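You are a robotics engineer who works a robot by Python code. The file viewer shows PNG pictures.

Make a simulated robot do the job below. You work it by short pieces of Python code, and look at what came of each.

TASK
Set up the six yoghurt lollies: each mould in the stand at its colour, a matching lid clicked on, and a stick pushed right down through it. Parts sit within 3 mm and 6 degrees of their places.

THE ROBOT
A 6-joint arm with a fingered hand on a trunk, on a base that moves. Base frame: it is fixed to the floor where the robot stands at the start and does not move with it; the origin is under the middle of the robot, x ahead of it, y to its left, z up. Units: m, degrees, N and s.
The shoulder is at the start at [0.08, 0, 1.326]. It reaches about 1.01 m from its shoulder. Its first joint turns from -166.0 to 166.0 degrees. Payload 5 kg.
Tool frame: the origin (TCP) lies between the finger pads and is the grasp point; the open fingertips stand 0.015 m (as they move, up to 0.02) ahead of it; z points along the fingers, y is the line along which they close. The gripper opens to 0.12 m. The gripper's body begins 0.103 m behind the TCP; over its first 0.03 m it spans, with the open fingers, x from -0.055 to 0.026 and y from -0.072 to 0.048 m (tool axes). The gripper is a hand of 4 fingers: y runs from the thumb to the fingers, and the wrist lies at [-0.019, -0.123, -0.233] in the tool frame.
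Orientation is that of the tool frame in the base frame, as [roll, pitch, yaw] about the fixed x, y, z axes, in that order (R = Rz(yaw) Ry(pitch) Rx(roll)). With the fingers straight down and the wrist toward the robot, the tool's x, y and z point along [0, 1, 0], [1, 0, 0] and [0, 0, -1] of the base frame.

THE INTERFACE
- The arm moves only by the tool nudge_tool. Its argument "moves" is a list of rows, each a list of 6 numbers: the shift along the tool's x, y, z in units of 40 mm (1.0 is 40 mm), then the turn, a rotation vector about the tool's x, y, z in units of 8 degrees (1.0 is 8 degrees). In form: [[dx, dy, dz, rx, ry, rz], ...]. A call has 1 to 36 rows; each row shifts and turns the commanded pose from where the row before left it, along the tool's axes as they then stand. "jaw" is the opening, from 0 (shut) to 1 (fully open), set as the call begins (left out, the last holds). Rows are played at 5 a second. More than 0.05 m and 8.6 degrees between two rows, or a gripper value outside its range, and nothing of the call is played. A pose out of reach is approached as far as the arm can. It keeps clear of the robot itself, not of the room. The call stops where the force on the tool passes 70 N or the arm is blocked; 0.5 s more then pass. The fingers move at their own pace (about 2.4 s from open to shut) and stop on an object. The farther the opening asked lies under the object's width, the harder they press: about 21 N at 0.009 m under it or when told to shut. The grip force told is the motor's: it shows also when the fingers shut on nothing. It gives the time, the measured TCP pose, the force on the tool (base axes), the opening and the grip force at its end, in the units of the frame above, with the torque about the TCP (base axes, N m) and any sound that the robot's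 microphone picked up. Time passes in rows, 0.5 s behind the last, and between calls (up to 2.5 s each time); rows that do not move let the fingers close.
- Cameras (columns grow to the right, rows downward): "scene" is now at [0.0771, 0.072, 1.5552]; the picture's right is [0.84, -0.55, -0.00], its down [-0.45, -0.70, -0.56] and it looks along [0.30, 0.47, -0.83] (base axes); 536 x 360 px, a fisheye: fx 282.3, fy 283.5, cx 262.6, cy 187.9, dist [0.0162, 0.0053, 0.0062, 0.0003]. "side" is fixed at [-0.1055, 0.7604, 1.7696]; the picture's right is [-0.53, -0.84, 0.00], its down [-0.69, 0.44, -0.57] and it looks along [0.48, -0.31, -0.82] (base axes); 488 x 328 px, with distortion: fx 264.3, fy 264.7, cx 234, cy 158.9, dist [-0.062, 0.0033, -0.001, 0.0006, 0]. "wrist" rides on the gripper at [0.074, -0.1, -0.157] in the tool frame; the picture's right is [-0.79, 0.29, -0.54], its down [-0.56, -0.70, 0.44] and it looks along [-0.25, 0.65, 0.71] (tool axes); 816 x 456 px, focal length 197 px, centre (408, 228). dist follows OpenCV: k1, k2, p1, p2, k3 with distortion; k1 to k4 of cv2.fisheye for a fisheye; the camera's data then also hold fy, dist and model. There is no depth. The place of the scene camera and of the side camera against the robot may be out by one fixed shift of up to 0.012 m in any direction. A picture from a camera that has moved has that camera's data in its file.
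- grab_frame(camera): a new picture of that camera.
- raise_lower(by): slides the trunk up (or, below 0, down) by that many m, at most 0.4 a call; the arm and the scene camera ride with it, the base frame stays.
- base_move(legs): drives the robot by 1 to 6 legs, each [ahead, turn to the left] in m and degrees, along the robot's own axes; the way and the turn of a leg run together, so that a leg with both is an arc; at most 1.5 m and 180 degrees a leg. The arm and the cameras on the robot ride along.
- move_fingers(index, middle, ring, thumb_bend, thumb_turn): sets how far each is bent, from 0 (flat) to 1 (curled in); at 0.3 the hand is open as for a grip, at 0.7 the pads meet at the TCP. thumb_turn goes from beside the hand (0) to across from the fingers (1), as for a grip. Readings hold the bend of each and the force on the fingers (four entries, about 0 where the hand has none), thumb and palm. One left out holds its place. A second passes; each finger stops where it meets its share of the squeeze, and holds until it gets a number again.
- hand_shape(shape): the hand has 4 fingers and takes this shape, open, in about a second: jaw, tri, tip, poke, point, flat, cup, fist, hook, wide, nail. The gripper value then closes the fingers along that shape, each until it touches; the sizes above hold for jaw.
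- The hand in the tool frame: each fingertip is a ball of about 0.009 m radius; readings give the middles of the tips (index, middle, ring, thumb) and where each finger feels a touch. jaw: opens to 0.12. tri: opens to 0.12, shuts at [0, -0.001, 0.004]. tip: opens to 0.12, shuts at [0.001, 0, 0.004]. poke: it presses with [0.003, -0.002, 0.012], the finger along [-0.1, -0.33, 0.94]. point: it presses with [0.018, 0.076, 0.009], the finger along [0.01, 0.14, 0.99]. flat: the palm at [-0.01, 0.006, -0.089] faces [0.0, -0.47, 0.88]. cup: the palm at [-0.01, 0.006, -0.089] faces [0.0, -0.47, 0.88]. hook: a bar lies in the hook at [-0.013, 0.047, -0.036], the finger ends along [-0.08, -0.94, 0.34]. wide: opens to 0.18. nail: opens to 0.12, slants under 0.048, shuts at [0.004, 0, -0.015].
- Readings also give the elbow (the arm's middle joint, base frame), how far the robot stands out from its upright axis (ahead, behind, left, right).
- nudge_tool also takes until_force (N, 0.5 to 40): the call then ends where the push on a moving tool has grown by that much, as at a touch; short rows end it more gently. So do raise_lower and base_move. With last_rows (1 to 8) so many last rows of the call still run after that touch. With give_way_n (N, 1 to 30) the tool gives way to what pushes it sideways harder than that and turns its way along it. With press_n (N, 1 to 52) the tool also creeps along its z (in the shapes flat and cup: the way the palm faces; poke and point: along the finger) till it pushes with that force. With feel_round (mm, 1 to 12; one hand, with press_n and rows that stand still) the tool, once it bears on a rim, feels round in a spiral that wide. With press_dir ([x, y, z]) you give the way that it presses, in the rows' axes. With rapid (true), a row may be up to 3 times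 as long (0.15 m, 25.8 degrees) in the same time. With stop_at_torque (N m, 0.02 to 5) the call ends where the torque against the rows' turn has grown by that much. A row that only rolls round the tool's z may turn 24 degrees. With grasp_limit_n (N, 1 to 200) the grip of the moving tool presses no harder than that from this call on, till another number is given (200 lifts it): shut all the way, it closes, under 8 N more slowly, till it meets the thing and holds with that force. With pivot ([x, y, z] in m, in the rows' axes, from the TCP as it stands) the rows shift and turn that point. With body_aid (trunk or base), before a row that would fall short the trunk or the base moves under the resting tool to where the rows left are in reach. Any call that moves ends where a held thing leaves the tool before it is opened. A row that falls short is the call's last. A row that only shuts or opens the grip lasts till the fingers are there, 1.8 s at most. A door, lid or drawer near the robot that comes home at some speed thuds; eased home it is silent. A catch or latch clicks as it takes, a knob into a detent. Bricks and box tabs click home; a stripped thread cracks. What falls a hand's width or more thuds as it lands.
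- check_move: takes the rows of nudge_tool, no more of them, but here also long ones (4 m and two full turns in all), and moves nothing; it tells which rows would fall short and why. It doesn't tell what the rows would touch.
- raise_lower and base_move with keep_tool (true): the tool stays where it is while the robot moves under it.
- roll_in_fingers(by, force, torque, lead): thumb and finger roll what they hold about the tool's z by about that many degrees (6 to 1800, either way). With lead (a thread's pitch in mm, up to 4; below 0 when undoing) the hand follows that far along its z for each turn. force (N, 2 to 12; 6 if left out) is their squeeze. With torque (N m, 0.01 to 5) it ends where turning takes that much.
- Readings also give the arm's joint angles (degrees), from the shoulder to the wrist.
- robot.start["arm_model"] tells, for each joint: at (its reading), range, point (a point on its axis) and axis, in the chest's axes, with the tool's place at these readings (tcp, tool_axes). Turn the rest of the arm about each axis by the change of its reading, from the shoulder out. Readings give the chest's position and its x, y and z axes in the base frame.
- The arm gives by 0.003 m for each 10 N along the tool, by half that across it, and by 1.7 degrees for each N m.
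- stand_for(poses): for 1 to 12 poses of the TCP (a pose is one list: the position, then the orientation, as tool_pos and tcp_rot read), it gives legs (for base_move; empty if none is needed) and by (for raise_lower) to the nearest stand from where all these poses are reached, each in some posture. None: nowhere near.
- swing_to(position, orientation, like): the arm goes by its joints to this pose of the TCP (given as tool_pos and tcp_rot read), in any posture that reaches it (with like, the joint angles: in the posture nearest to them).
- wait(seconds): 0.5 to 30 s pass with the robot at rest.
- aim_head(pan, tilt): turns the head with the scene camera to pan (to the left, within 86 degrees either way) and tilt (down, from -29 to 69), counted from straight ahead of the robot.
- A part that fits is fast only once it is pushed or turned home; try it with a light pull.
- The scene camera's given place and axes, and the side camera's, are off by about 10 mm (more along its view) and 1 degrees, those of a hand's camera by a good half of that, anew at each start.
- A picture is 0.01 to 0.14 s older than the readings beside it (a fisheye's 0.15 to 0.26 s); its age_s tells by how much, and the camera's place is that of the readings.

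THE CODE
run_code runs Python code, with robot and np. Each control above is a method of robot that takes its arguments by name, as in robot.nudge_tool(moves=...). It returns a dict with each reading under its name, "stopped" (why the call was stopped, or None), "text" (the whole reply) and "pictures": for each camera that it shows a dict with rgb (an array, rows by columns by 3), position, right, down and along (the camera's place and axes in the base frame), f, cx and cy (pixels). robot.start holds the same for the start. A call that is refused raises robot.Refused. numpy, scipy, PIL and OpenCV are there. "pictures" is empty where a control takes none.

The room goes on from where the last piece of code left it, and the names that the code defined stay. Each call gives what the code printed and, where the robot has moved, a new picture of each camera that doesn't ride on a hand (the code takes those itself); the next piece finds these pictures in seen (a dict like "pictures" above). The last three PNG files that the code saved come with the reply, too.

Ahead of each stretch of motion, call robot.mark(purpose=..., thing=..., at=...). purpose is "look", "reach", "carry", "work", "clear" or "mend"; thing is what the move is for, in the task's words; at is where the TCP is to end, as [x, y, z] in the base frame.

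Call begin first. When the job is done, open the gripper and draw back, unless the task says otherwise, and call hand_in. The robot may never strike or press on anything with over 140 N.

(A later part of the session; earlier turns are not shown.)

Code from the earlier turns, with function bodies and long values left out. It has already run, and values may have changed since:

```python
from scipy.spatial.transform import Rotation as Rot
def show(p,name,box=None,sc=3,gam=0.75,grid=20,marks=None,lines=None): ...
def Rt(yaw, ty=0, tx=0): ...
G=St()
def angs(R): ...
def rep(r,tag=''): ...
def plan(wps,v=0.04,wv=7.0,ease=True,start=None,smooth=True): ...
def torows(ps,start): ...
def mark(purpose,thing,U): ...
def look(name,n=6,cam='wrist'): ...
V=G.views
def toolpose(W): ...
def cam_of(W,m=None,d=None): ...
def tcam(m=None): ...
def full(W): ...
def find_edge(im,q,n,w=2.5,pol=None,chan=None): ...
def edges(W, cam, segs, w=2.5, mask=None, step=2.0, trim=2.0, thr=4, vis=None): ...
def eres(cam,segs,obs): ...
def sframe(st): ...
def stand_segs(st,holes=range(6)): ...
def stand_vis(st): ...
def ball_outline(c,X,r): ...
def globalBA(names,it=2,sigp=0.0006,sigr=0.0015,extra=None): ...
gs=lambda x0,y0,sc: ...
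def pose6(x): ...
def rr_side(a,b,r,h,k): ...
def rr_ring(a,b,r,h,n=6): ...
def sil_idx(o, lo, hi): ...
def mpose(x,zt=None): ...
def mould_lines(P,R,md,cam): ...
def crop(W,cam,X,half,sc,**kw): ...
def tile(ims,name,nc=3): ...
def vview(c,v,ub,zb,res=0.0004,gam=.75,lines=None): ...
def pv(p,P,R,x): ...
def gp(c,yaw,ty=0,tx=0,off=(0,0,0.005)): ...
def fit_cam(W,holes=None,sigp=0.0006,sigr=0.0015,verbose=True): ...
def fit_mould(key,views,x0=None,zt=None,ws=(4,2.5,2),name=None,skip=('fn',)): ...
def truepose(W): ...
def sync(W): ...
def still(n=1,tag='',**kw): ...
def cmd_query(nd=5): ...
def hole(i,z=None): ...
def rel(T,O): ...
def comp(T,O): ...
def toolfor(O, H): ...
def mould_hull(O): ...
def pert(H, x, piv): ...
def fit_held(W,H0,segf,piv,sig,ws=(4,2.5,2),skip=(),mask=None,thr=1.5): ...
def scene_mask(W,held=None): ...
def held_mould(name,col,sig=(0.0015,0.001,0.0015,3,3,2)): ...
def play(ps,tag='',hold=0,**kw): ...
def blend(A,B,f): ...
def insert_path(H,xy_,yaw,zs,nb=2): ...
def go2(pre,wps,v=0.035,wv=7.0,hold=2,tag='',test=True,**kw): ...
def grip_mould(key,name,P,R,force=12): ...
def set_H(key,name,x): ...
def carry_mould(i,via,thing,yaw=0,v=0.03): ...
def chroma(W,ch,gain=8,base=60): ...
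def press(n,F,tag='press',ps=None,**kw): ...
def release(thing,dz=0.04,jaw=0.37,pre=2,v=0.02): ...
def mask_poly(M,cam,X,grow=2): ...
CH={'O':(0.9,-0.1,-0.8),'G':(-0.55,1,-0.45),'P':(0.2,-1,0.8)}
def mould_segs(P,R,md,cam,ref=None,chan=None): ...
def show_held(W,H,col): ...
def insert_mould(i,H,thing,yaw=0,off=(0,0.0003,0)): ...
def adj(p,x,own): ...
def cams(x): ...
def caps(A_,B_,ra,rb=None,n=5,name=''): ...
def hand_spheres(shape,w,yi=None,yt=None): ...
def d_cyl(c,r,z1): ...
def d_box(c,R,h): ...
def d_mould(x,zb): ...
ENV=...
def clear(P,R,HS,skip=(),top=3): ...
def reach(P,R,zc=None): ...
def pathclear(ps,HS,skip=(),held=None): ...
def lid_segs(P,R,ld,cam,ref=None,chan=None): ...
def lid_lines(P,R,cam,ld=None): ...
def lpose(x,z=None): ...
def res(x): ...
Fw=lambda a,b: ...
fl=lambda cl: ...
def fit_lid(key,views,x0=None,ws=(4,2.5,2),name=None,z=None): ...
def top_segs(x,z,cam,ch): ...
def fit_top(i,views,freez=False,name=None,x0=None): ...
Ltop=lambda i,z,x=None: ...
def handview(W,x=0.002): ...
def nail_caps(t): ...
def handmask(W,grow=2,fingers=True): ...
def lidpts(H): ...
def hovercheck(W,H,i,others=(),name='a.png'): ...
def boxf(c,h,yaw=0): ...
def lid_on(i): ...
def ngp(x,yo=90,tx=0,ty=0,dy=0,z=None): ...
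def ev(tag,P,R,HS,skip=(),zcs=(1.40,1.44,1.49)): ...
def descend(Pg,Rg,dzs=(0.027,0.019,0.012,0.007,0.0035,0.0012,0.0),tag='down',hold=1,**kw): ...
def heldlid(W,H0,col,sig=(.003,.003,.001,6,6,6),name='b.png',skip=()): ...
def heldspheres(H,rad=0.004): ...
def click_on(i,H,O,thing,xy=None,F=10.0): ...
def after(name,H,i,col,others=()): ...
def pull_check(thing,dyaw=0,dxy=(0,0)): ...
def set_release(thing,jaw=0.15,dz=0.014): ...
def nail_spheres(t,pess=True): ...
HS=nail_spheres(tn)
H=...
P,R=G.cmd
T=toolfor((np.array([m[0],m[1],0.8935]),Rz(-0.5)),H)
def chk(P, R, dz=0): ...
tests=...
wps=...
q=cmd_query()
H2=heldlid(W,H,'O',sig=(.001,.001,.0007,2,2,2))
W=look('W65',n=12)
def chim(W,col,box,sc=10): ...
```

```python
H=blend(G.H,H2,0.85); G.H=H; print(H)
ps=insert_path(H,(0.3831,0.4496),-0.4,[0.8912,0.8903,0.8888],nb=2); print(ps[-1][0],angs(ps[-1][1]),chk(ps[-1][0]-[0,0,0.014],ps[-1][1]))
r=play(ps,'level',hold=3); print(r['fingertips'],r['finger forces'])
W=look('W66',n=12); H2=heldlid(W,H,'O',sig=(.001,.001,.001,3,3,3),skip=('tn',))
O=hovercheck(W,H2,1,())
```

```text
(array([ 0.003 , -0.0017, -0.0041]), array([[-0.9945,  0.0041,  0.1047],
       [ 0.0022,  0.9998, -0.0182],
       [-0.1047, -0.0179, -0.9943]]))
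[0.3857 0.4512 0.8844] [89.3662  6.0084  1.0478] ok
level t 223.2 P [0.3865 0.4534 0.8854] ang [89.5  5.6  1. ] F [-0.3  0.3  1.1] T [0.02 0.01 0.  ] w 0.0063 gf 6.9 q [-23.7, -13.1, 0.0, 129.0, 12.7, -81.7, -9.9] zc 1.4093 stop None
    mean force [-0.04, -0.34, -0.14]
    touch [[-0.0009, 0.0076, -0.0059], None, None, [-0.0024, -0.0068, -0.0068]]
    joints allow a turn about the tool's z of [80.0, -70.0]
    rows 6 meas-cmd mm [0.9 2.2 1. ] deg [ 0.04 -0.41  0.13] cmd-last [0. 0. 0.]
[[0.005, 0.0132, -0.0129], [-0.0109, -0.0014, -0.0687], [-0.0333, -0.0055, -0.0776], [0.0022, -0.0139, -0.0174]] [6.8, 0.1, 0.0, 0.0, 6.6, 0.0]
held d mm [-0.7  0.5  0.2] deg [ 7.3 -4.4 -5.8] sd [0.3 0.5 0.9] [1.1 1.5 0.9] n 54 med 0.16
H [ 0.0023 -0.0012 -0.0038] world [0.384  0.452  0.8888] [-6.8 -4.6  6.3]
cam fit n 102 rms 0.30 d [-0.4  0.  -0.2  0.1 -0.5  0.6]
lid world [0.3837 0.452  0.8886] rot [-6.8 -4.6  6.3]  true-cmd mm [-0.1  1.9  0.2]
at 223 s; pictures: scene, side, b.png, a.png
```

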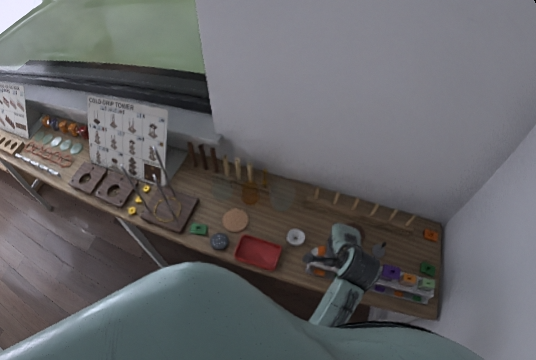

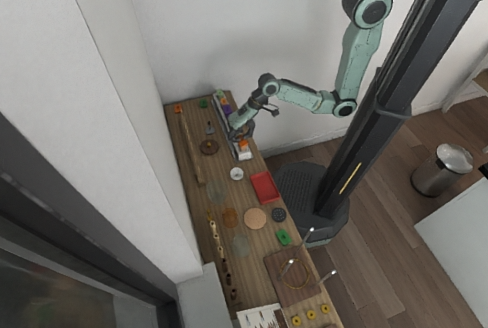

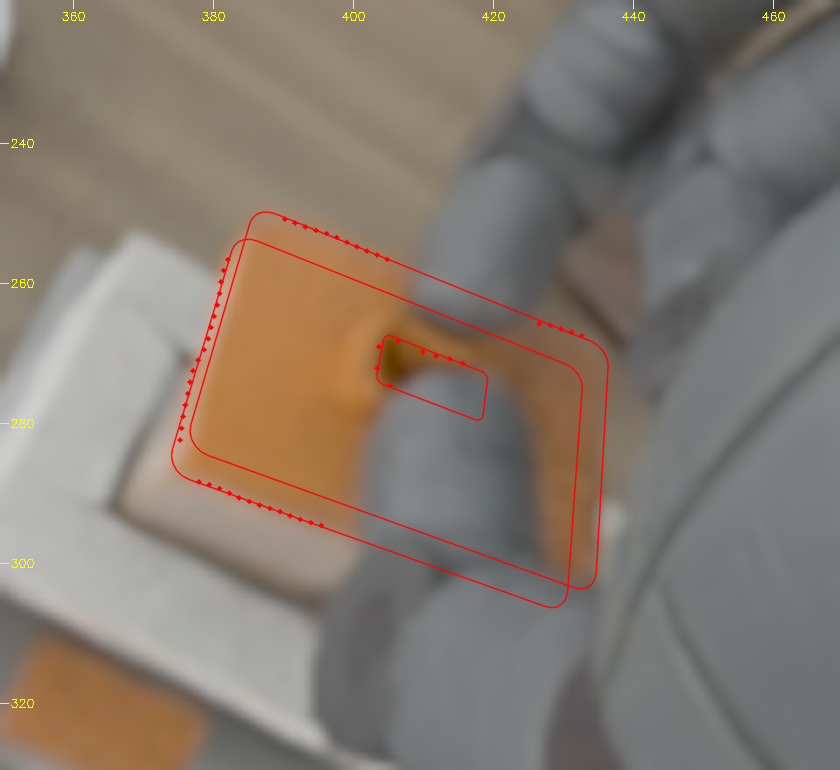

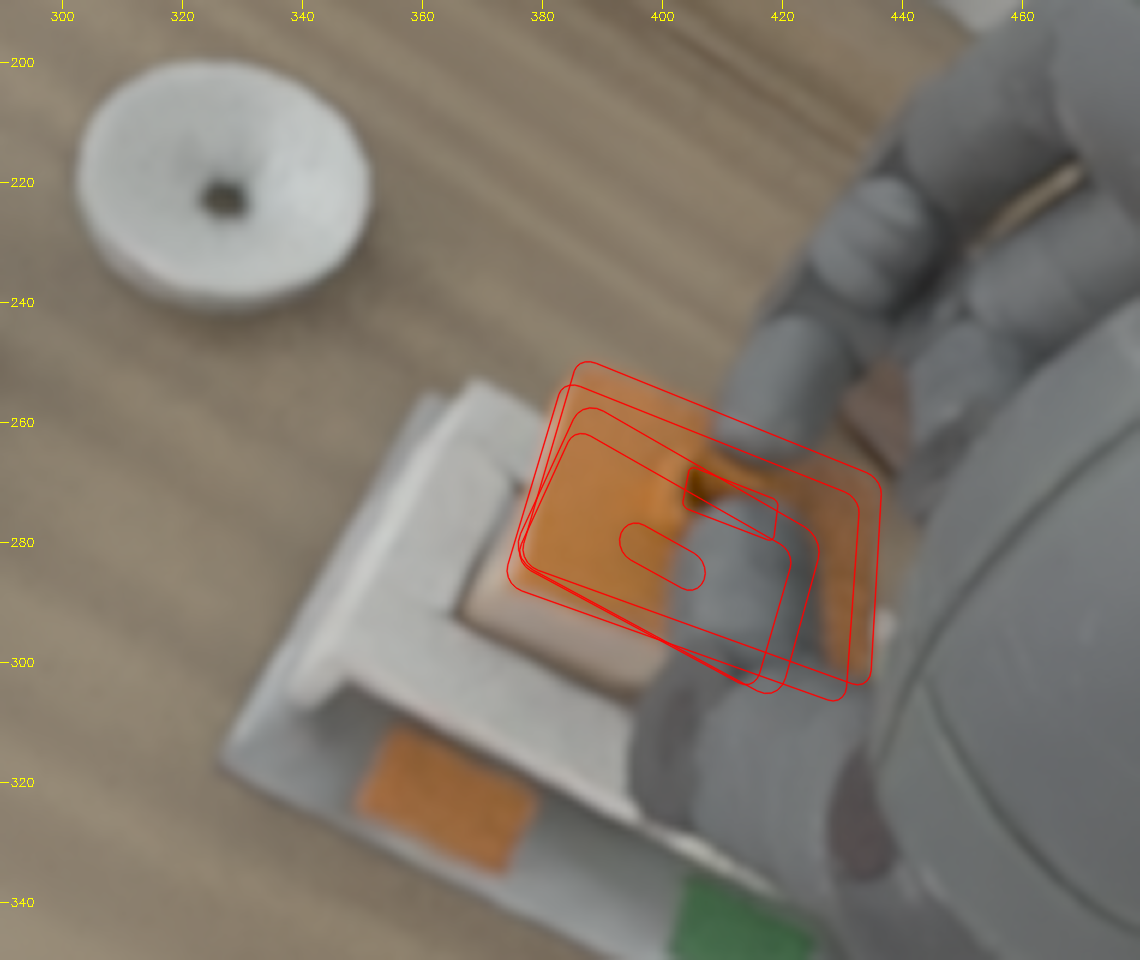

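```python
W=look('W67',n=12); H3=heldlid(W,H2,'O',sig=(.001,.001,.001,4,4,4),skip=('tn',),name=None)
H4=heldlid(W,H3,'O',sig=(.0007,.0007,.0007,6,6,6),skip=('tn','c'),name='a.png')
tile([show(V[n],None,(360,232,446,318),sc=10,gam=0.7) for n in ('W65','W67')],'b.png',2)
for r in G.log[-6:]: print(r['t'],r['fingertips'][0],r['fingertips'][3],r.get('touch'),r['finger forces'],r['grip_width'])
```

```text
held d mm [-0.1  0.2  0.3] deg [ 0.   0.  -0.1] sd [0.3 0.4 0.8] [1.  1.4 0.8] n 54 med 0.16
H [ 0.0022 -0.001  -0.0036] world [0.3841 0.4521 0.8886] [-6.8 -4.6  6.4]
held d mm [-0.   0.  -0.1] deg [ 0.2  0.1 -0.1] sd [0.2 0.3 0.6] [1.1 1.4 0.7] n 47 med 0.16
H [ 0.0022 -0.001  -0.0036] world [0.3841 0.4521 0.8887] [-7.  -4.4  6.5]
213.8 [0.0048, 0.0164, -0.015] [0.0032, -0.0172, -0.0171] [[-0.0008, 0.0451, -0.0259], None, None, [0.0031, -0.0188, -0.0074]] [1.2, 0.0, 0.0, 0.0, 2.3, 0.1] 0.0162
215.3 [0.0047, 0.0135, -0.0148] [0.002, -0.0145, -0.0169] [[0.0043, 0.0061, -0.0094], None, None, [0.0001, -0.0079, -0.009]] [3.0, 0.0, 0.0, 0.0, 3.2, 0.0] 0.0088
218.5 [0.0052, 0.0133, -0.0141] [0.0032, -0.0156, -0.0157] [[0.0023, 0.0057, -0.0081], None, None, [-0.0008, -0.0076, -0.0075]] [5.5, 0.0, 0.1, 0.0, 5.6, 0.1] 0.0072
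220.3 [0.0044, 0.0132, -0.0134] [0.0029, -0.0137, -0.017] [[-0.0006, 0.0075, -0.0063], None, None, [-0.0008, -0.007, -0.007]] [6.6, 0.0, 0.1, 0.0, 6.2, 0.0] 0.0066
221.9 [0.0051, 0.0136, -0.0138] [0.004, -0.0133, -0.017] [[0.0016, 0.0067, -0.0079], None, None, [-0.0006, -0.0067, -0.0066]] [8.6, 0.0, 0.0, 0.0, 6.3, 0.0] 0.0066
223.2 [0.005, 0.0132, -0.0129] [0.0022, -0.0139, -0.0174] [[-0.0009, 0.0076, -0.0059], None, None, [-0.0024, -0.0068, -0.0068]] [6.8, 0.1, 0.0, 0.0, 6.6, 0.0] 0.0063
at 223 s; pictures: a.png, b.png
```

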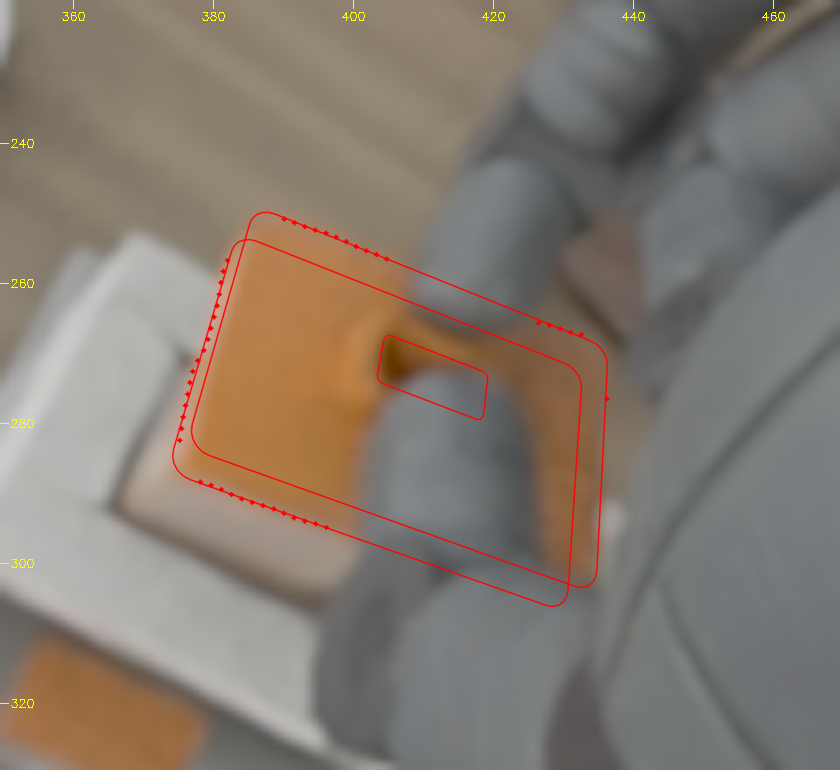

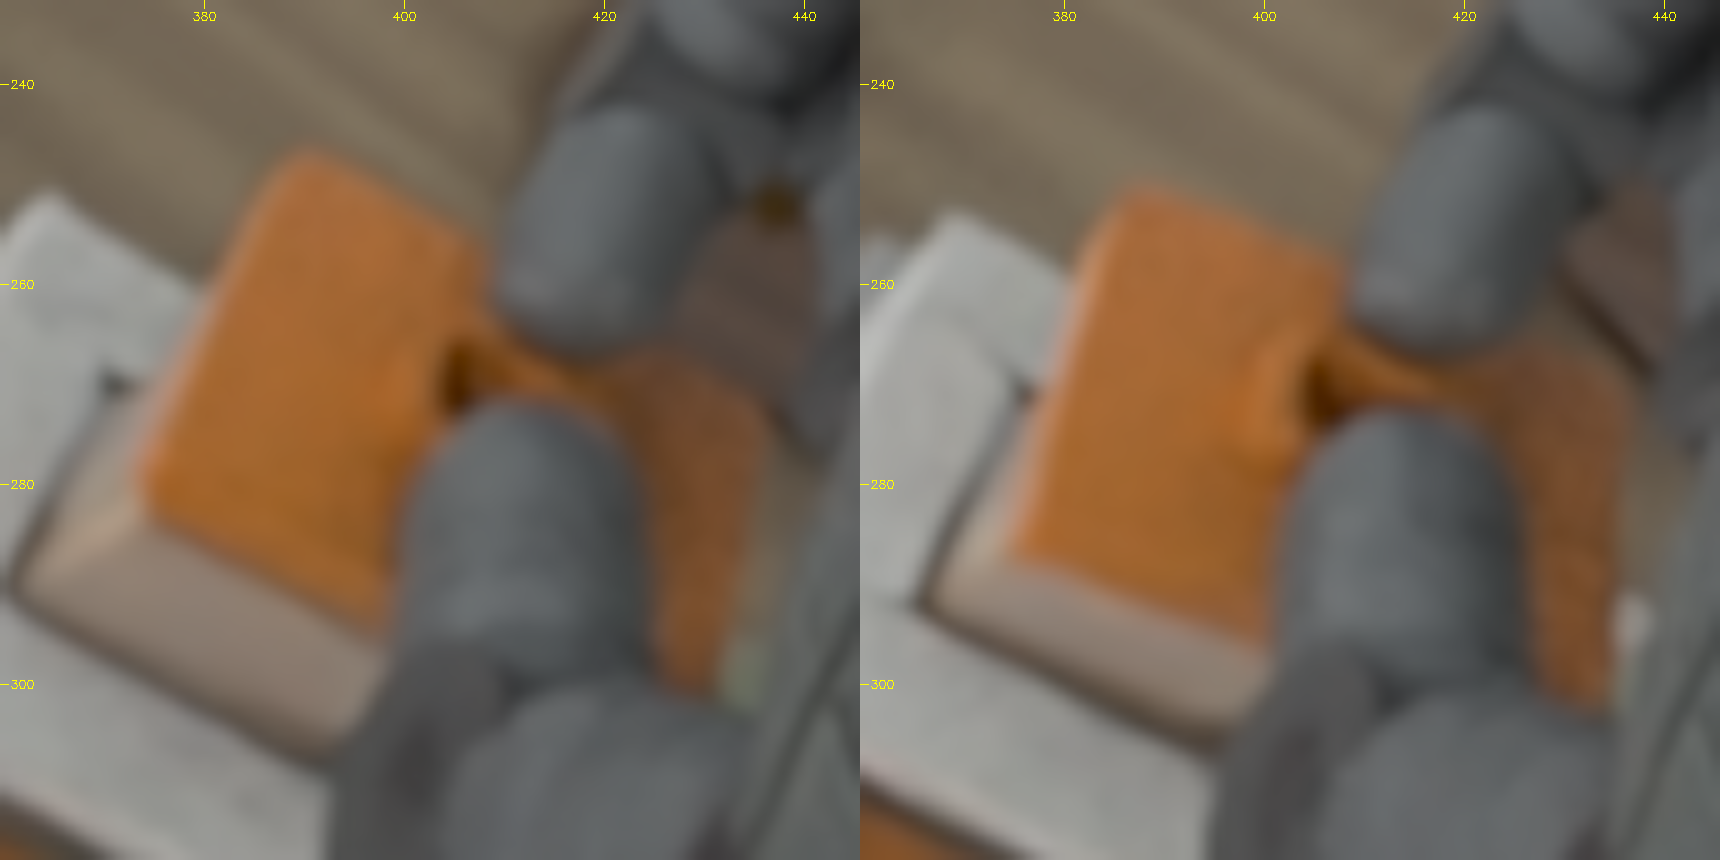

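```python
H=H3; G.H=H; O0=comp(G.cmd,H)
Rl=Rot.from_rotvec(np.radians([-1.5,-2.0,-0.2])).as_matrix()
ps=[]
for f,z in ((0.5,0.8885),(1,0.8882),(1,0.887)):
    O=blend(O0,(np.array([0.3831,0.4492,z]),Rl),f); O[0][2]=z; ps.append(toolfor(O,H))
print(ps[-1][0],angs(ps[-1][1]),chk(ps[-1][0]-[0,0,0.013],ps[-1][1]))
mark('carry','orange lid',ps[-1][0]-[0,0,0.005])
r=play(ps,'align',hold=2); print(r['fingertips'],r['finger forces'])
W=look('W68',n=12); H2=heldlid(W,H,'O',sig=(.001,.001,.001,4,4,4),skip=('tn',))
O=hovercheck(W,H2,1,())
```

```text
[0.3849 0.4503 0.8832] [83.5544  8.4694 -4.2086] would fall short: row 1 (row 1: the arm would meet the robot's body; short by 0.007 m and 4.0 degrees; the last pose is in reach with the trunk moved 
align t 224.1 P [0.3852 0.452  0.8843] ang [85.7  7.6 -2.3] F [-0.5 -0.2  0.1] T [-0.01  0.01 -0.01] w 0.0063 gf 6.9 q [-23.4, -16.3, 0.0, 129.9, 12.7, -75.7, -6.4] zc 1.4087 stop None
    touch [[-0.0008, 0.0068, -0.0059], None, None, [-0.0017, -0.007, -0.0078]]
    out of reach, approached as far as the arm can row 2 (row 2: the arm would meet the robot's body; short by 0.001 m and 3.0 degrees)
    joints allow a turn about the tool's z of [0.0, -80.0]
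    rows 5 meas-cmd mm [0.4 1.7 1.1] deg [-1.96 -0.69  2.41] cmd-last [0. 0. 0.]
[[0.005, 0.0132, -0.0129], [-0.0109, -0.0014, -0.0687], [-0.0333, -0.0055, -0.0776], [0.0022, -0.0139, -0.0174]] [6.7, 0.0, 0.0, 0.0, 6.4, 0.0]
held d mm [ 0.  -0.  -0.1] deg [ 0.2 -0.2 -0.3] sd [0.3 0.4 0.7] [1.  1.2 0.7] n 55 med 0.12
H [ 0.0022 -0.001  -0.0037] world [0.3839 0.4513 0.8879] [-3.6 -2.9  2.5]
cam fit n 131 rms 0.25 d [-0.3 -0.1  0.3 -0.1 -1.6 -0.9]
lid world [0.3837 0.4513 0.8882] rot [-3.6 -3.   2.4]  true-cmd mm [0.6 2.  1.1]
at 224 s; pictures: scene, side, b.png, a.png
```

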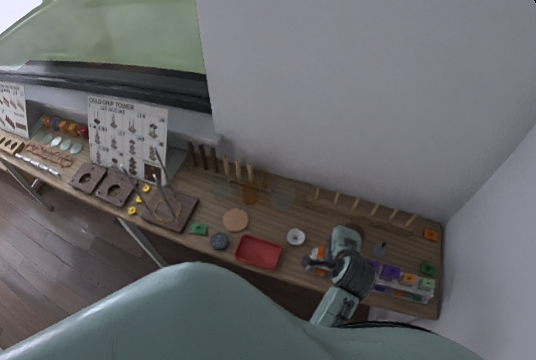

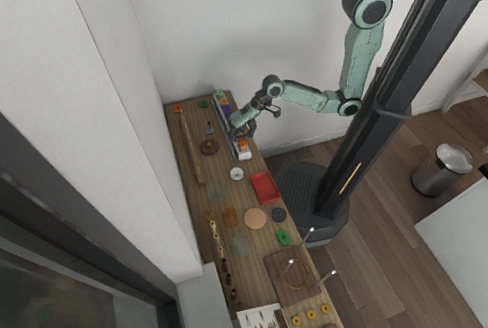

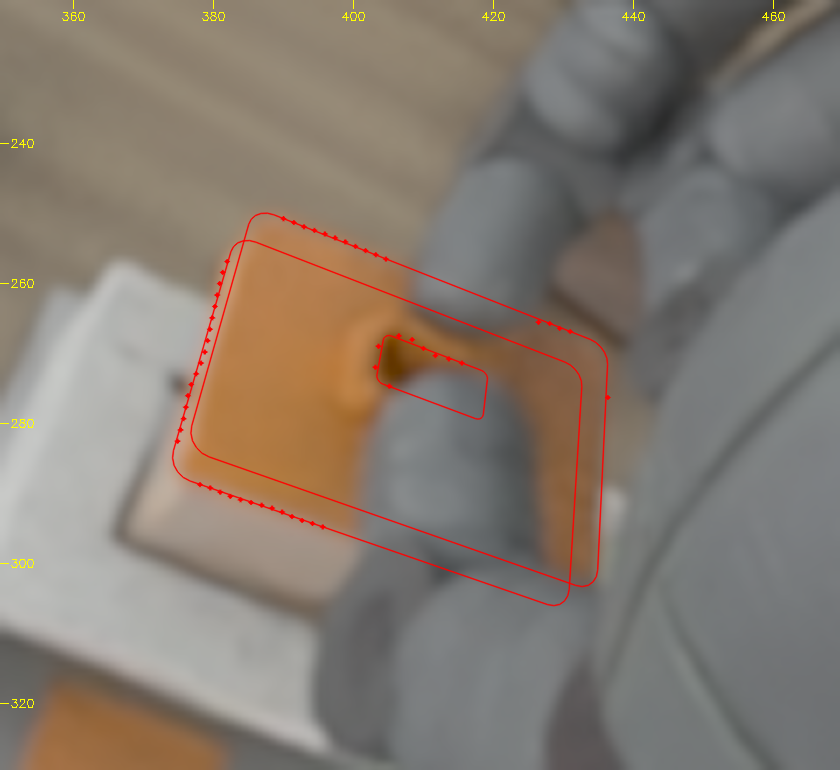

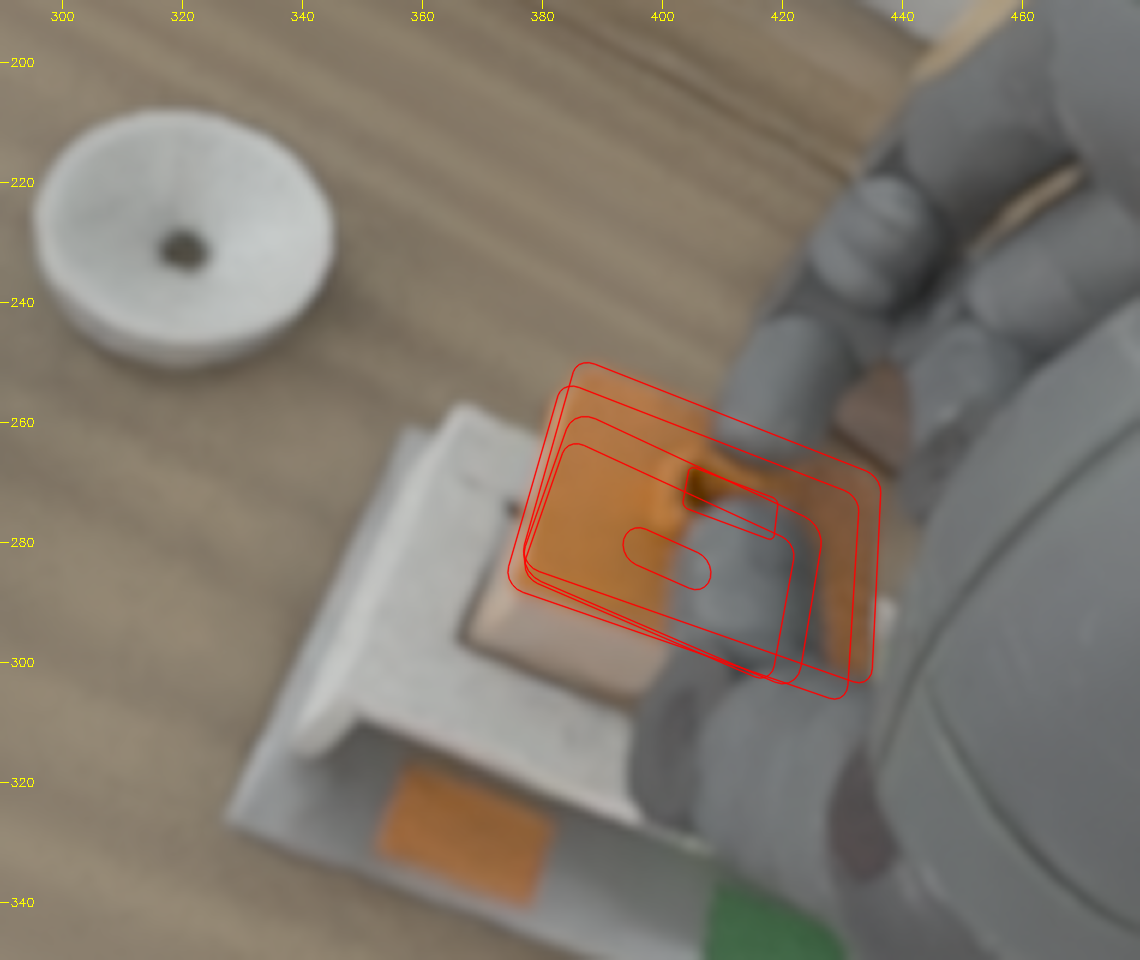

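```python
q=cmd_query(); print(q[0],angs(q[1]),(q[0]-G.cmd[0])*1000); G.cmd=q[:2]; H=H2; G.H=H
for yaw in (83.2,):
  for ty in (8.5,10.5):
    for tx in (-2,-1.2,-0.5,0.3):
        R_=Rt(yaw,ty,tx); P_=np.array([0.3831,0.4495,0.886])-R_@H[0]
        print(yaw,ty,tx,np.round(np.degrees(Rot.from_matrix(R_@H[1]).as_rotvec()),1),chk(P_,R_)[:20],'|',chk(P_-[0,0,0.013],R_)[:20])
```

```text
[0.386  0.4505 0.8848] [85.7097  7.5154 -2.2315] [1.1608 0.2481 1.5487]
83.2 8.5 -2 [-3.8 -1.9  0.1] ok | would fall short: ro
83.2 8.5 -1.2 [-4.6 -1.9  0.3] ok | would fall short: ro
83.2 8.5 -0.5 [-5.3 -1.8  0.4] ok | ok
83.2 8.5 0.3 [-6.1 -1.7  0.5] ok | ok
83.2 10.5 -2 [-3.6  0.   0.2] would fall short: ro | would fall short: ro
83.2 10.5 -1.2 [-4.4  0.1  0.3] ok | would fall short: ro
83.2 10.5 -0.5 [-5.   0.2  0.5] ok | ok
83.2 10.5 0.3 [-5.8  0.3  0.6] ok | ok
at 224 s; pictures: scene, side
```

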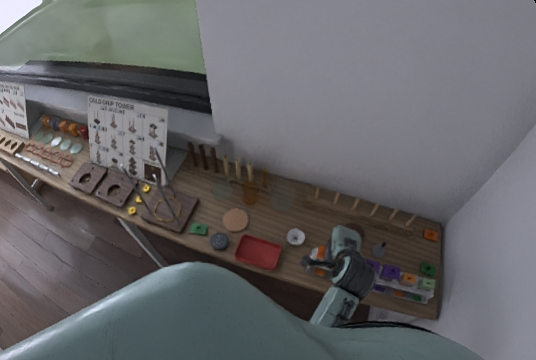

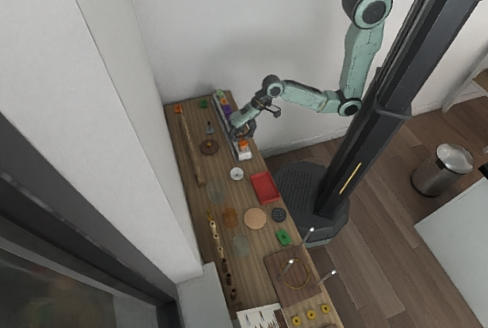

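```python
R_=Rt(82.7,8.5,-0.4); ps=[(np.array([0.3831,0.4499,z])-R_@H[0],R_) for z in (0.888,0.8868)]
print(chk(ps[-1][0]-[0,0,0.013],R_))
r=play(ps,'align',hold=0)
mark('work','orange lid',ps[-1][0]-[0,0,0.005])
r=press(6,3.5,'press3',grasp_limit_n=4)
W=look('W69',n=12); H2=heldlid(W,H,'O',sig=(.001,.001,.001,4,4,4),skip=('tn',))
O=hovercheck(W,H2,1,())
```

```text
ok
align t 224.8 P [0.3858 0.4511 0.8831] ang [82.7  8.6 -0.4] F [1.5 0.1 1. ] T [ 0.02 -0.01 -0.04] w 0.006 gf 7.0 q [-24.0, -15.5, 0.0, 129.5, 11.2, -77.4, -2.6] zc 1.4091 stop None
    touch [[-0.0006, 0.0069, -0.0056], None, None, [-0.0021, -0.0067, -0.0068]]
    joints allow a turn about the tool's z of [70.0, -80.0]
    rows 2 meas-cmd mm [1.  0.4 0.2] deg [ 0.01  0.1  -0.  ] cmd-last [0. 0. 0.]
press3 t 226.2 P [0.3857 0.4499 0.8788] ang [82.8  8.6 -0.5] F [-0.1  0.5  2.1] T [ 0.01 -0.01 -0.02] w 0.0069 gf 3.9 q [-23.9, -15.8, 0.0, 128.9, 11.3, -76.5, -2.9] zc 1.4091 stop None
    mean force [0.05, 0.05, 1.22]
    touch [[0.0004, 0.0059, -0.0067], None, None, [-0.0025, -0.0079, -0.0071]]
    joints allow a turn about the tool's z of [70.0, -80.0]
    heard snap
    rows 6 meas-cmd mm [ 0.6 -1.5  1.4] deg [0.1  0.1  0.09] cmd-last [ 0.3  0.6 -5.4]
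     [[0.0046, 0.0122, -0.0136], [-0.0109, -0.003, -0.066], [-0.0339, -0.0059, -0.0736], [0.0029, -0.0147, -0.0167]] [[0.0004, 0.0059, -0.0067], None, None, [-0.0025, -0.0079, -0.0071]] [5.5, 0.1, 0.0, 0.1, 5.1, 0.0]
held d mm [ 0.6 -0.2  0.3] deg [-5.2  2.7  1.5] sd [0.3 0.4 0.7] [1.3 1.1 0.6] n 58 med 0.10
H [ 0.0028 -0.0012 -0.0034] world [0.383  0.4501 0.882 ] [-0.1  0.5 -2.2]
cam fit n 72 rms 0.24 d [-0.1  0.7 -0.1  0.3 -0.1 -1.4]
lid world [0.3829 0.4508 0.8819] rot [-0.1  0.5 -2.3]  true-cmd mm [0.2 0.4 0.7]
at 226 s; pictures: scene, side, b.png, a.png
```

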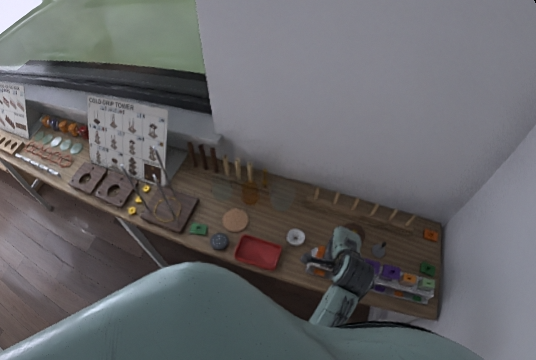

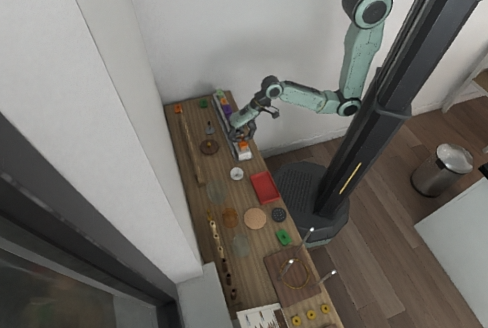

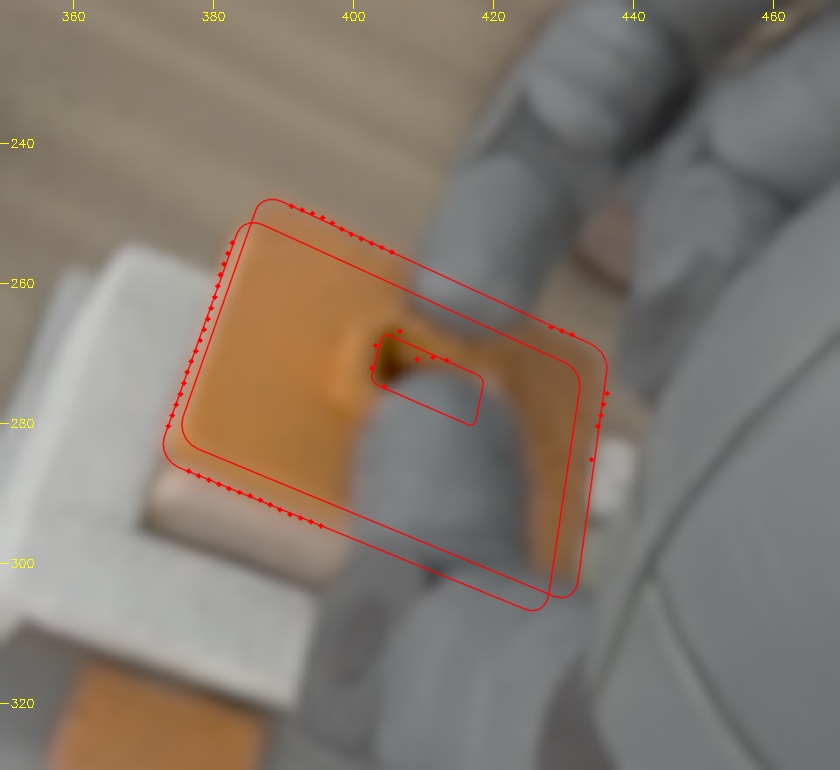

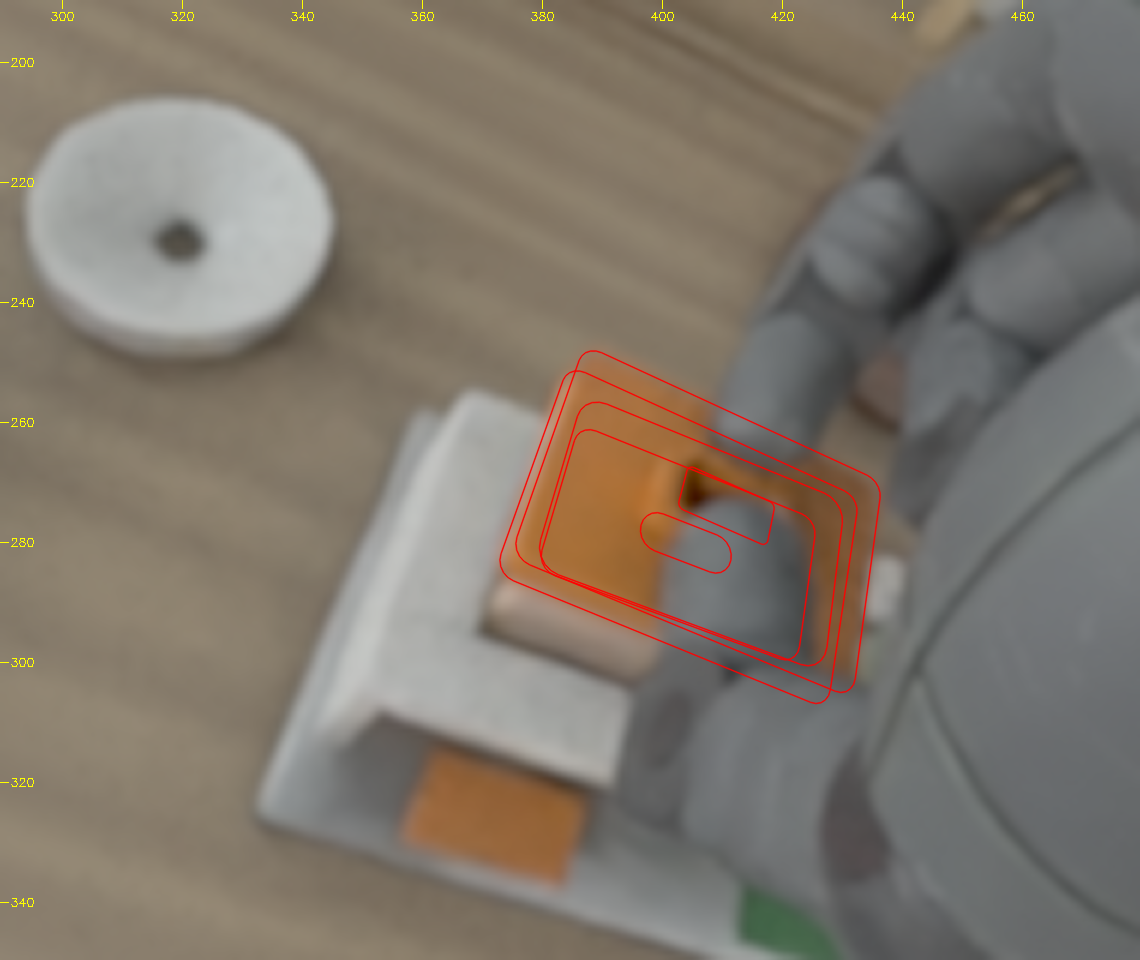

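```python
r=press(5,8.0,'press8',grasp_limit_n=7)
f=pull_check('orange lid',dyaw=1.0)
if f<-0.45:
    set_release('orange lid',jaw=0.13)
    W=look('W70'); scene_mask(W); fit_cam(W); x=fit_lid('O1',['W70'],x0=[0.3831,0.450,-1],z=G.lidz,name='a.png'); print((x[:2]-hole(1)[:2])*1000)
else:
    W=look('W70'); H2=heldlid(W,H2,'O',sig=(.001,.001,.001,4,4,4),skip=('tn',)); O=hovercheck(W,H2,1,())
```

```text
press8 t 227.5 P [0.3859 0.45   0.8785] ang [82.7  8.6 -0.6] F [ 0.4 -0.8  7.2] T [-0.    0.01 -0.01] w 0.007 gf 7.1 q [-23.9, -15.8, 0.0, 128.8, 11.3, -76.3, -2.9] zc 1.4082 stop None
    mean force [1.02, -0.98, 6.92]
    touch [[0.0015, 0.006, -0.007], None, None, [-0.0012, -0.0079, -0.0071]]
    joints allow a turn about the tool's z of [70.0, -80.0]
    rows 5 meas-cmd mm [ 0.8 -1.2  3.4] deg [ 0.21  0.08 -0.04] cmd-last [-0.  -0.1 -2.4]
     [[0.0046, 0.0122, -0.0136], [-0.0114, -0.0018, -0.0688], [-0.0332, -0.0048, -0.0765], [0.0029, -0.0147, -0.0167]] [[0.0015, 0.006, -0.007], None, None, [-0.0012, -0.0079, -0.0071]] [8.3, 0.0, 0.0, 0.1, 8.4, 0.1]
pull t 228.9 P [0.3859 0.4499 0.8826] ang [83.7  8.6 -0.6] F [-0.2 -0.1 -0.6] T [-0.03 -0.01  0.  ] w 0.0056 gf 6.8 q [-23.6, -15.6, 0.0, 129.6, 12.0, -77.5, -3.9] zc 1.4092 stop None
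    mean force [-0.1, 0.14, -0.81]
    touch [[0.0002, 0.0074, -0.007], None, None, [-0.0024, -0.0069, -0.0065]]
    joints allow a turn about the tool's z of [70.0, -80.0]
    rows 7 meas-cmd mm [ 0.8 -1.3 -0.4] deg [ 0.21  0.09 -0.04] cmd-last [0. 0. 0.]
PULL force -0.81 [[0.0049, 0.0129, -0.0138], [-0.0114, -0.0018, -0.0688], [-0.0332, -0.0048, -0.0765], [0.0028, -0.0142, -0.0156]]
set t 229.6 P [0.3866 0.4512 0.8799] ang [83.7  8.6 -0.6] F [ 0.1 -1.4  2.5] T [ 0.    0.03 -0.03] w 0.0057 gf 7.0 q [-23.3, -15.6, 0.0, 128.9, 12.3, -76.8, -4.3] zc 1.4092 stop None
    touch [[0.001, 0.0073, -0.0065], None, None, [-0.0024, -0.0066, -0.0055]]
    joints allow a turn about the tool's z of [80.0, -80.0]
    rows 2 meas-cmd mm [ 1.5 -0.   1.4] deg [ 0.21  0.09 -0.04] cmd-last [0. 0. 0.]
release t 232.0 P [0.3857 0.4508 0.892 ] ang [83.7  8.6 -0.6] F [ 0.  -0.6  0.6] T [ 0.01 -0.03  0.01] w 0.0162 gf 0.0 q [-23.4, -15.0, 0.0, 130.8, 12.1, -79.2, -3.7] zc 1.4092 stop None
    joints allow a turn about the tool's z of [70.0, -80.0]
    rows 6 meas-cmd mm [ 0.6 -0.4 -0.5] deg [ 0.21  0.09 -0.04] cmd-last [0. 0. 0.]
cam fit n 77 rms 0.22 d [ 0.1 -0.1 -0.1  0.  -0.1 -0.7]
lid O1 [ 0.3841  0.4498 -0.9953] n 81 med 0.14 px
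[ 0.3159 -0.2737]
at 232 s; pictures: scene, side, a.png
```

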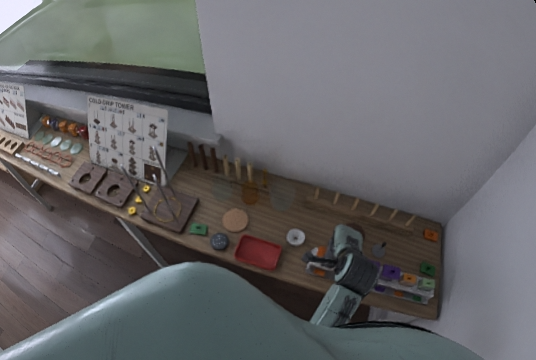

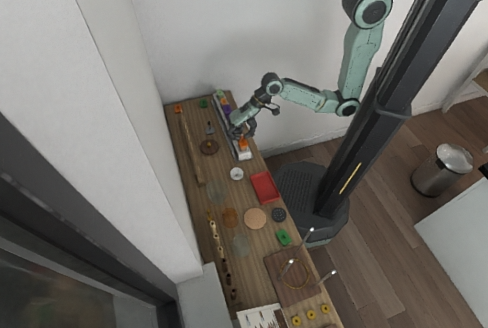

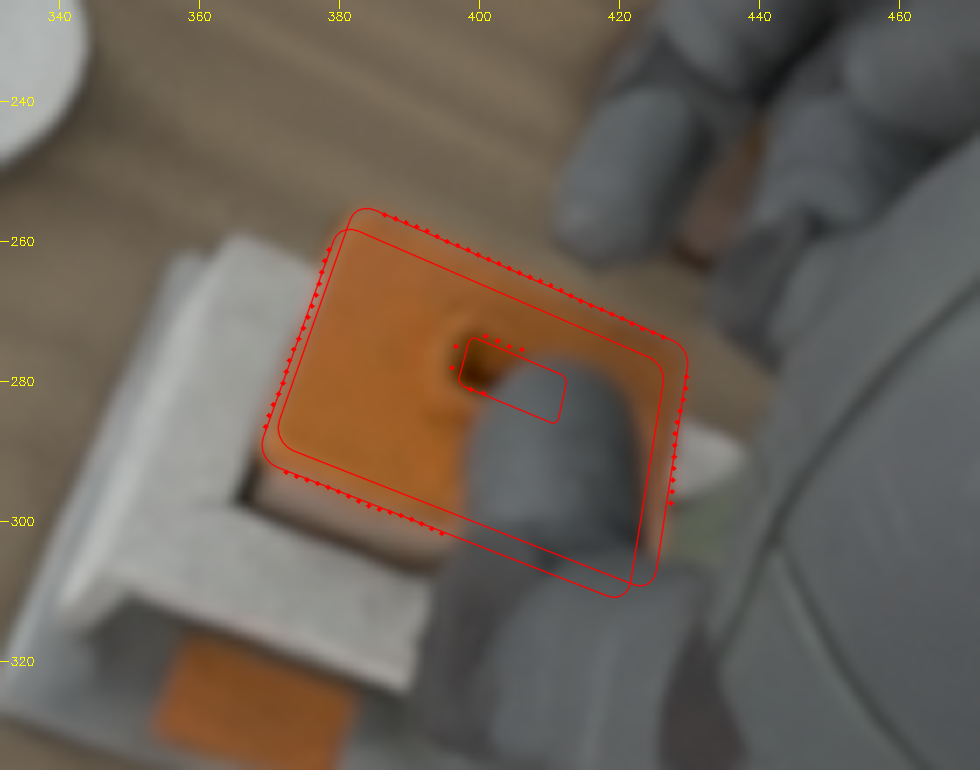

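```python
G.M[1]=x.copy(); del ENV['lO1']; lid_on(1)
NP=np.array([0.001,-0.001,-0.0062])
Pg,Rg=ngp(G.L['G1'],88,1.5); print(Pg)
mark('reach','green lid',Pg)
wps=[(np.array([0.31,0.465,0.905]),blend(G.cmd,(Pg,Rg),0.25)[1]),(np.array([0.10,0.455,0.885]),blend(G.cmd,(Pg,Rg),0.8)[1]),(Pg+[0.012,0.001,0.047],Rg),(Pg+[0,0,0.028],Rg)]
ps,_=plan(wps,0.038); print(pathclear(ps,HS,skip=('lG1',)))
go2(0,wps,v=0.038,hold=2,tag='reach G1'); print(G.r['fingertips'])
W=look('W71'); print((toolpose(W)[0]-G.cmd[0])*1000)
x=fit_lid('G1',['W71'],name='a.png'); show(W,'b.png',sc=2)
```

```text
[-0.0364  0.4358  0.7926]
[(17.5, 'col1', 'thumb', 0), (20.4, 'lid1', 'index', 0), (25.9, 'm1', 'index', 0), (36.5, 'm2', 'ring', 0), (38.6, 'board', 'index', 13)]
reach G1 t 235.3 P [-0.038   0.4341  0.8212] ang [97.1  0.   1.6] F [0.4 0.3 0.4] T [-0.01 -0.03 -0.01] w 0.0162 gf 0.0 q [-93.9, 8.9, 0.0, 95.1, -26.2, -80.0, 47.8] zc 1.4092 stop None
    mean force [0.39, 0.45, -0.48]
    joints allow a turn about the tool's z of [80.0, -190.0]
    rows 16 meas-cmd mm [-1.6 -1.7  0.6] deg [-0.1  -0.01  0.15] cmd-last [0. 0. 0.]
[[0.0041, 0.0166, -0.0149], [-0.0108, -0.0054, -0.0546], [-0.0328, -0.0074, -0.0649], [0.0032, -0.0179, -0.0163]]
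[-1.2253 -0.7201  0.3407]
lid G1 [-0.0338  0.4374  8.9761] n 68 med 0.23 px
at 235 s; pictures: scene, side, a.png, b.png
```

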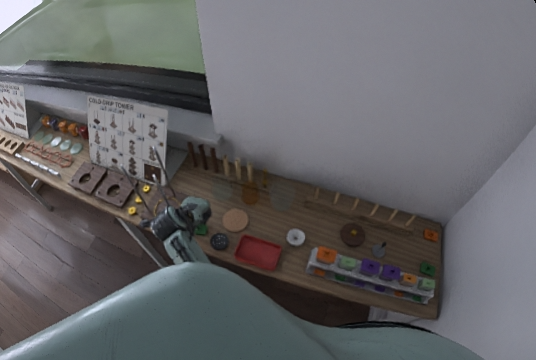

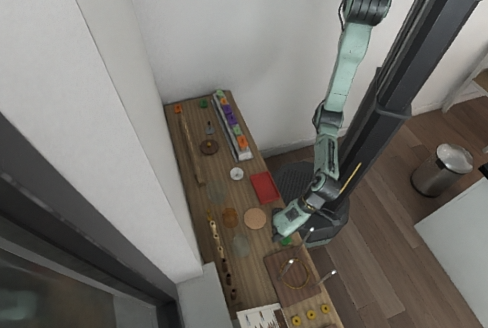

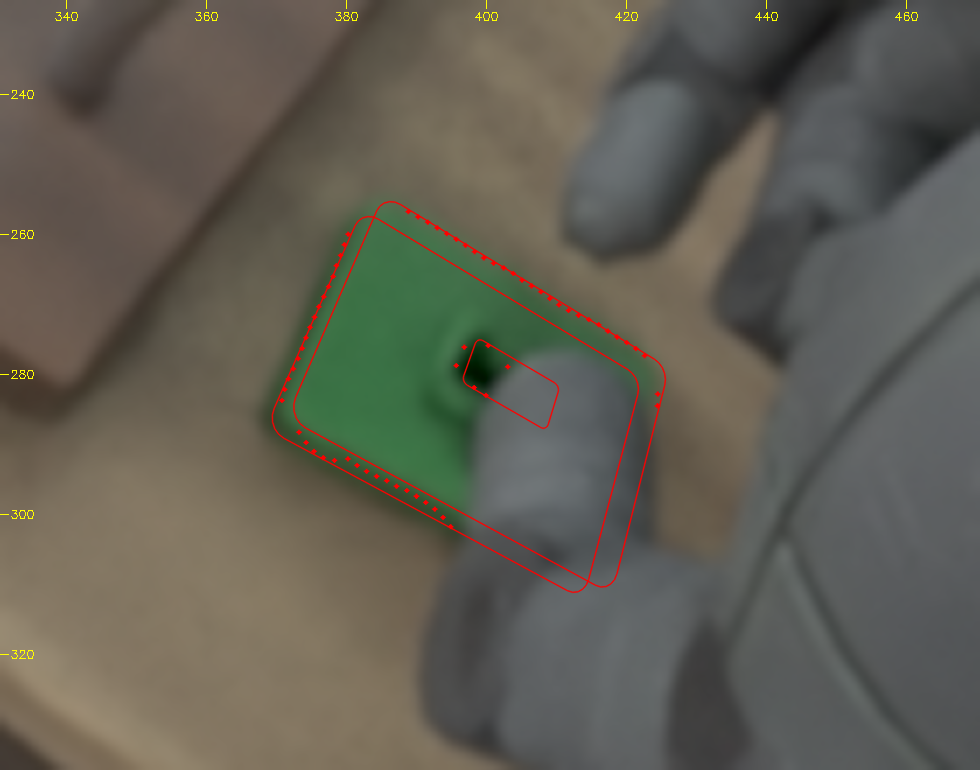

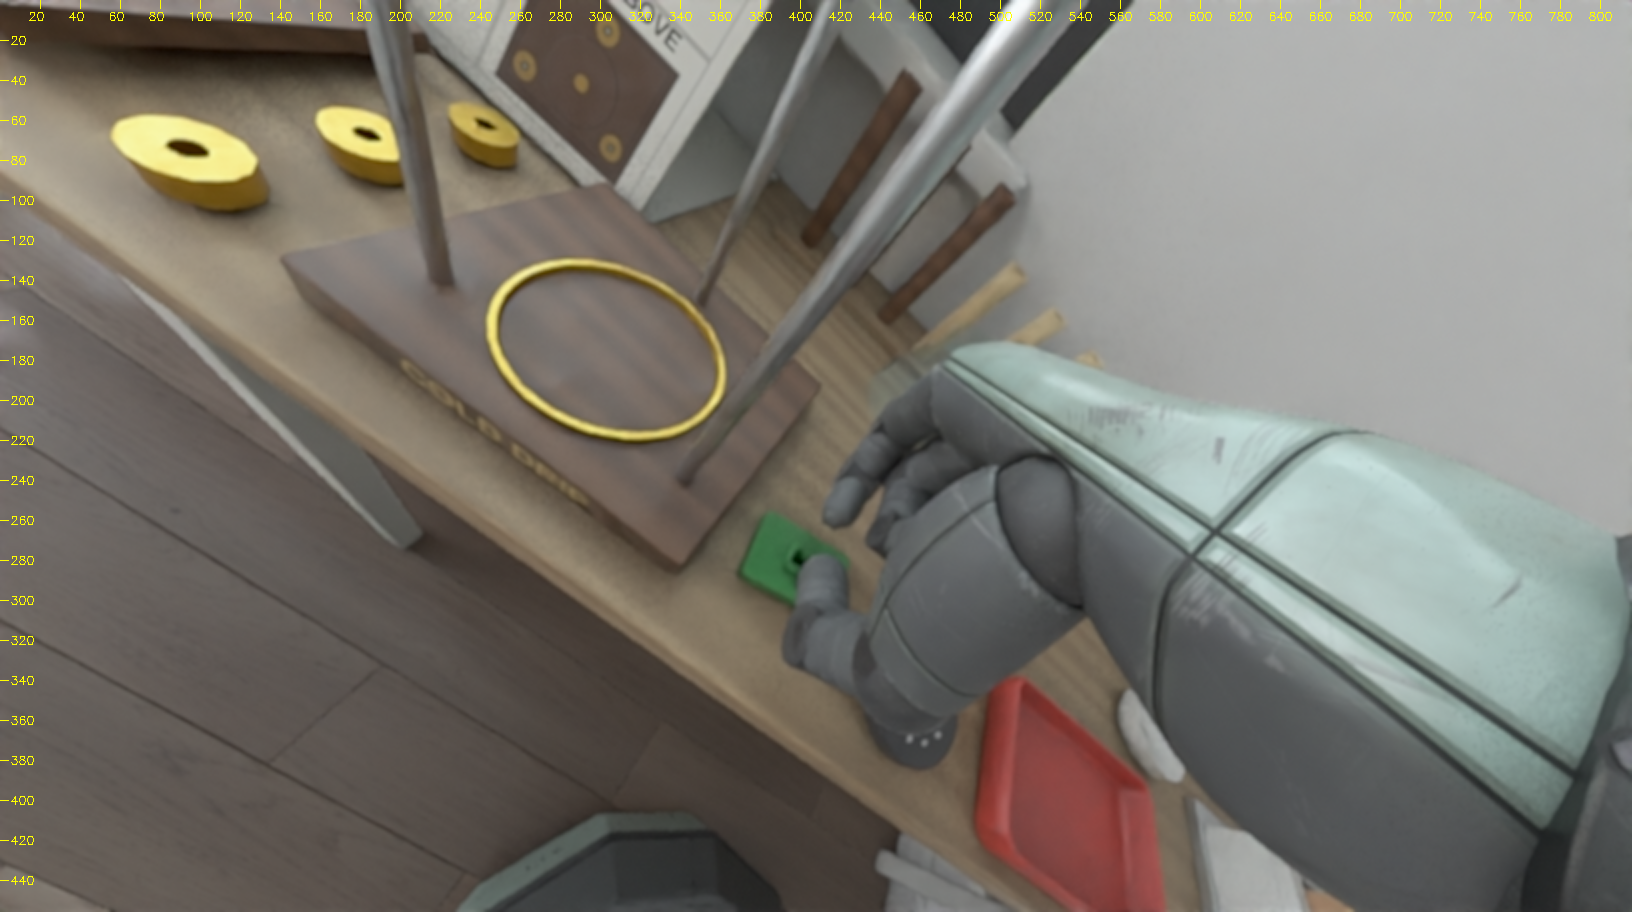

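```python
G.L['G1']=x.copy(); G.L['G1'][:2]-=0.0003
Pg,Rg=ngp(G.L['G1'],88,1.0); Pg=Pg+[0.0003,0.0002,-0.0003]
r=descend(Pg,Rg,dzs=(0.023,0.016,0.010,0.006,0.003,0.001,0.0))
W=look('W72'); x=fit_lid('G1',['W72'],name='a.png'); print(rel(toolpose(W),lpose(x))[0])
```

```text
down t 237.0 P [-0.0322  0.4384  0.7925] ang [97.2  0.1  1. ] F [-0.1  0.6  2.3] T [ 0.01  0.02 -0.03] w 0.0166 gf 0.1 q [-93.2, 8.2, 0.0, 91.1, -26.8, -75.1, 49.5] zc 1.4092 stop None
    touch [[0.0088, 0.0129, -0.0056], None, None, [0.0029, -0.0096, -0.0107]]
    joints allow a turn about the tool's z of [110.0, -170.0]
    rows 8 meas-cmd mm [0.6 0.1 0.2] deg [-0.01  0.1   0.22] cmd-last [0. 0. 0.]
    [[0.0054, 0.0178, -0.0152], [-0.0108, -0.0054, -0.0546], [-0.0328, -0.0074, -0.0649], [0.0032, -0.0179, -0.0163]] [1.9, 0.0, 0.0, 0.1, 0.5, 0.1]
lid G1 [-0.0329  0.4365  8.9099] n 59 med 0.14 px
[ 0.0002 -0.0031 -0.0053]
at 237 s; pictures: scene, side, a.png
```

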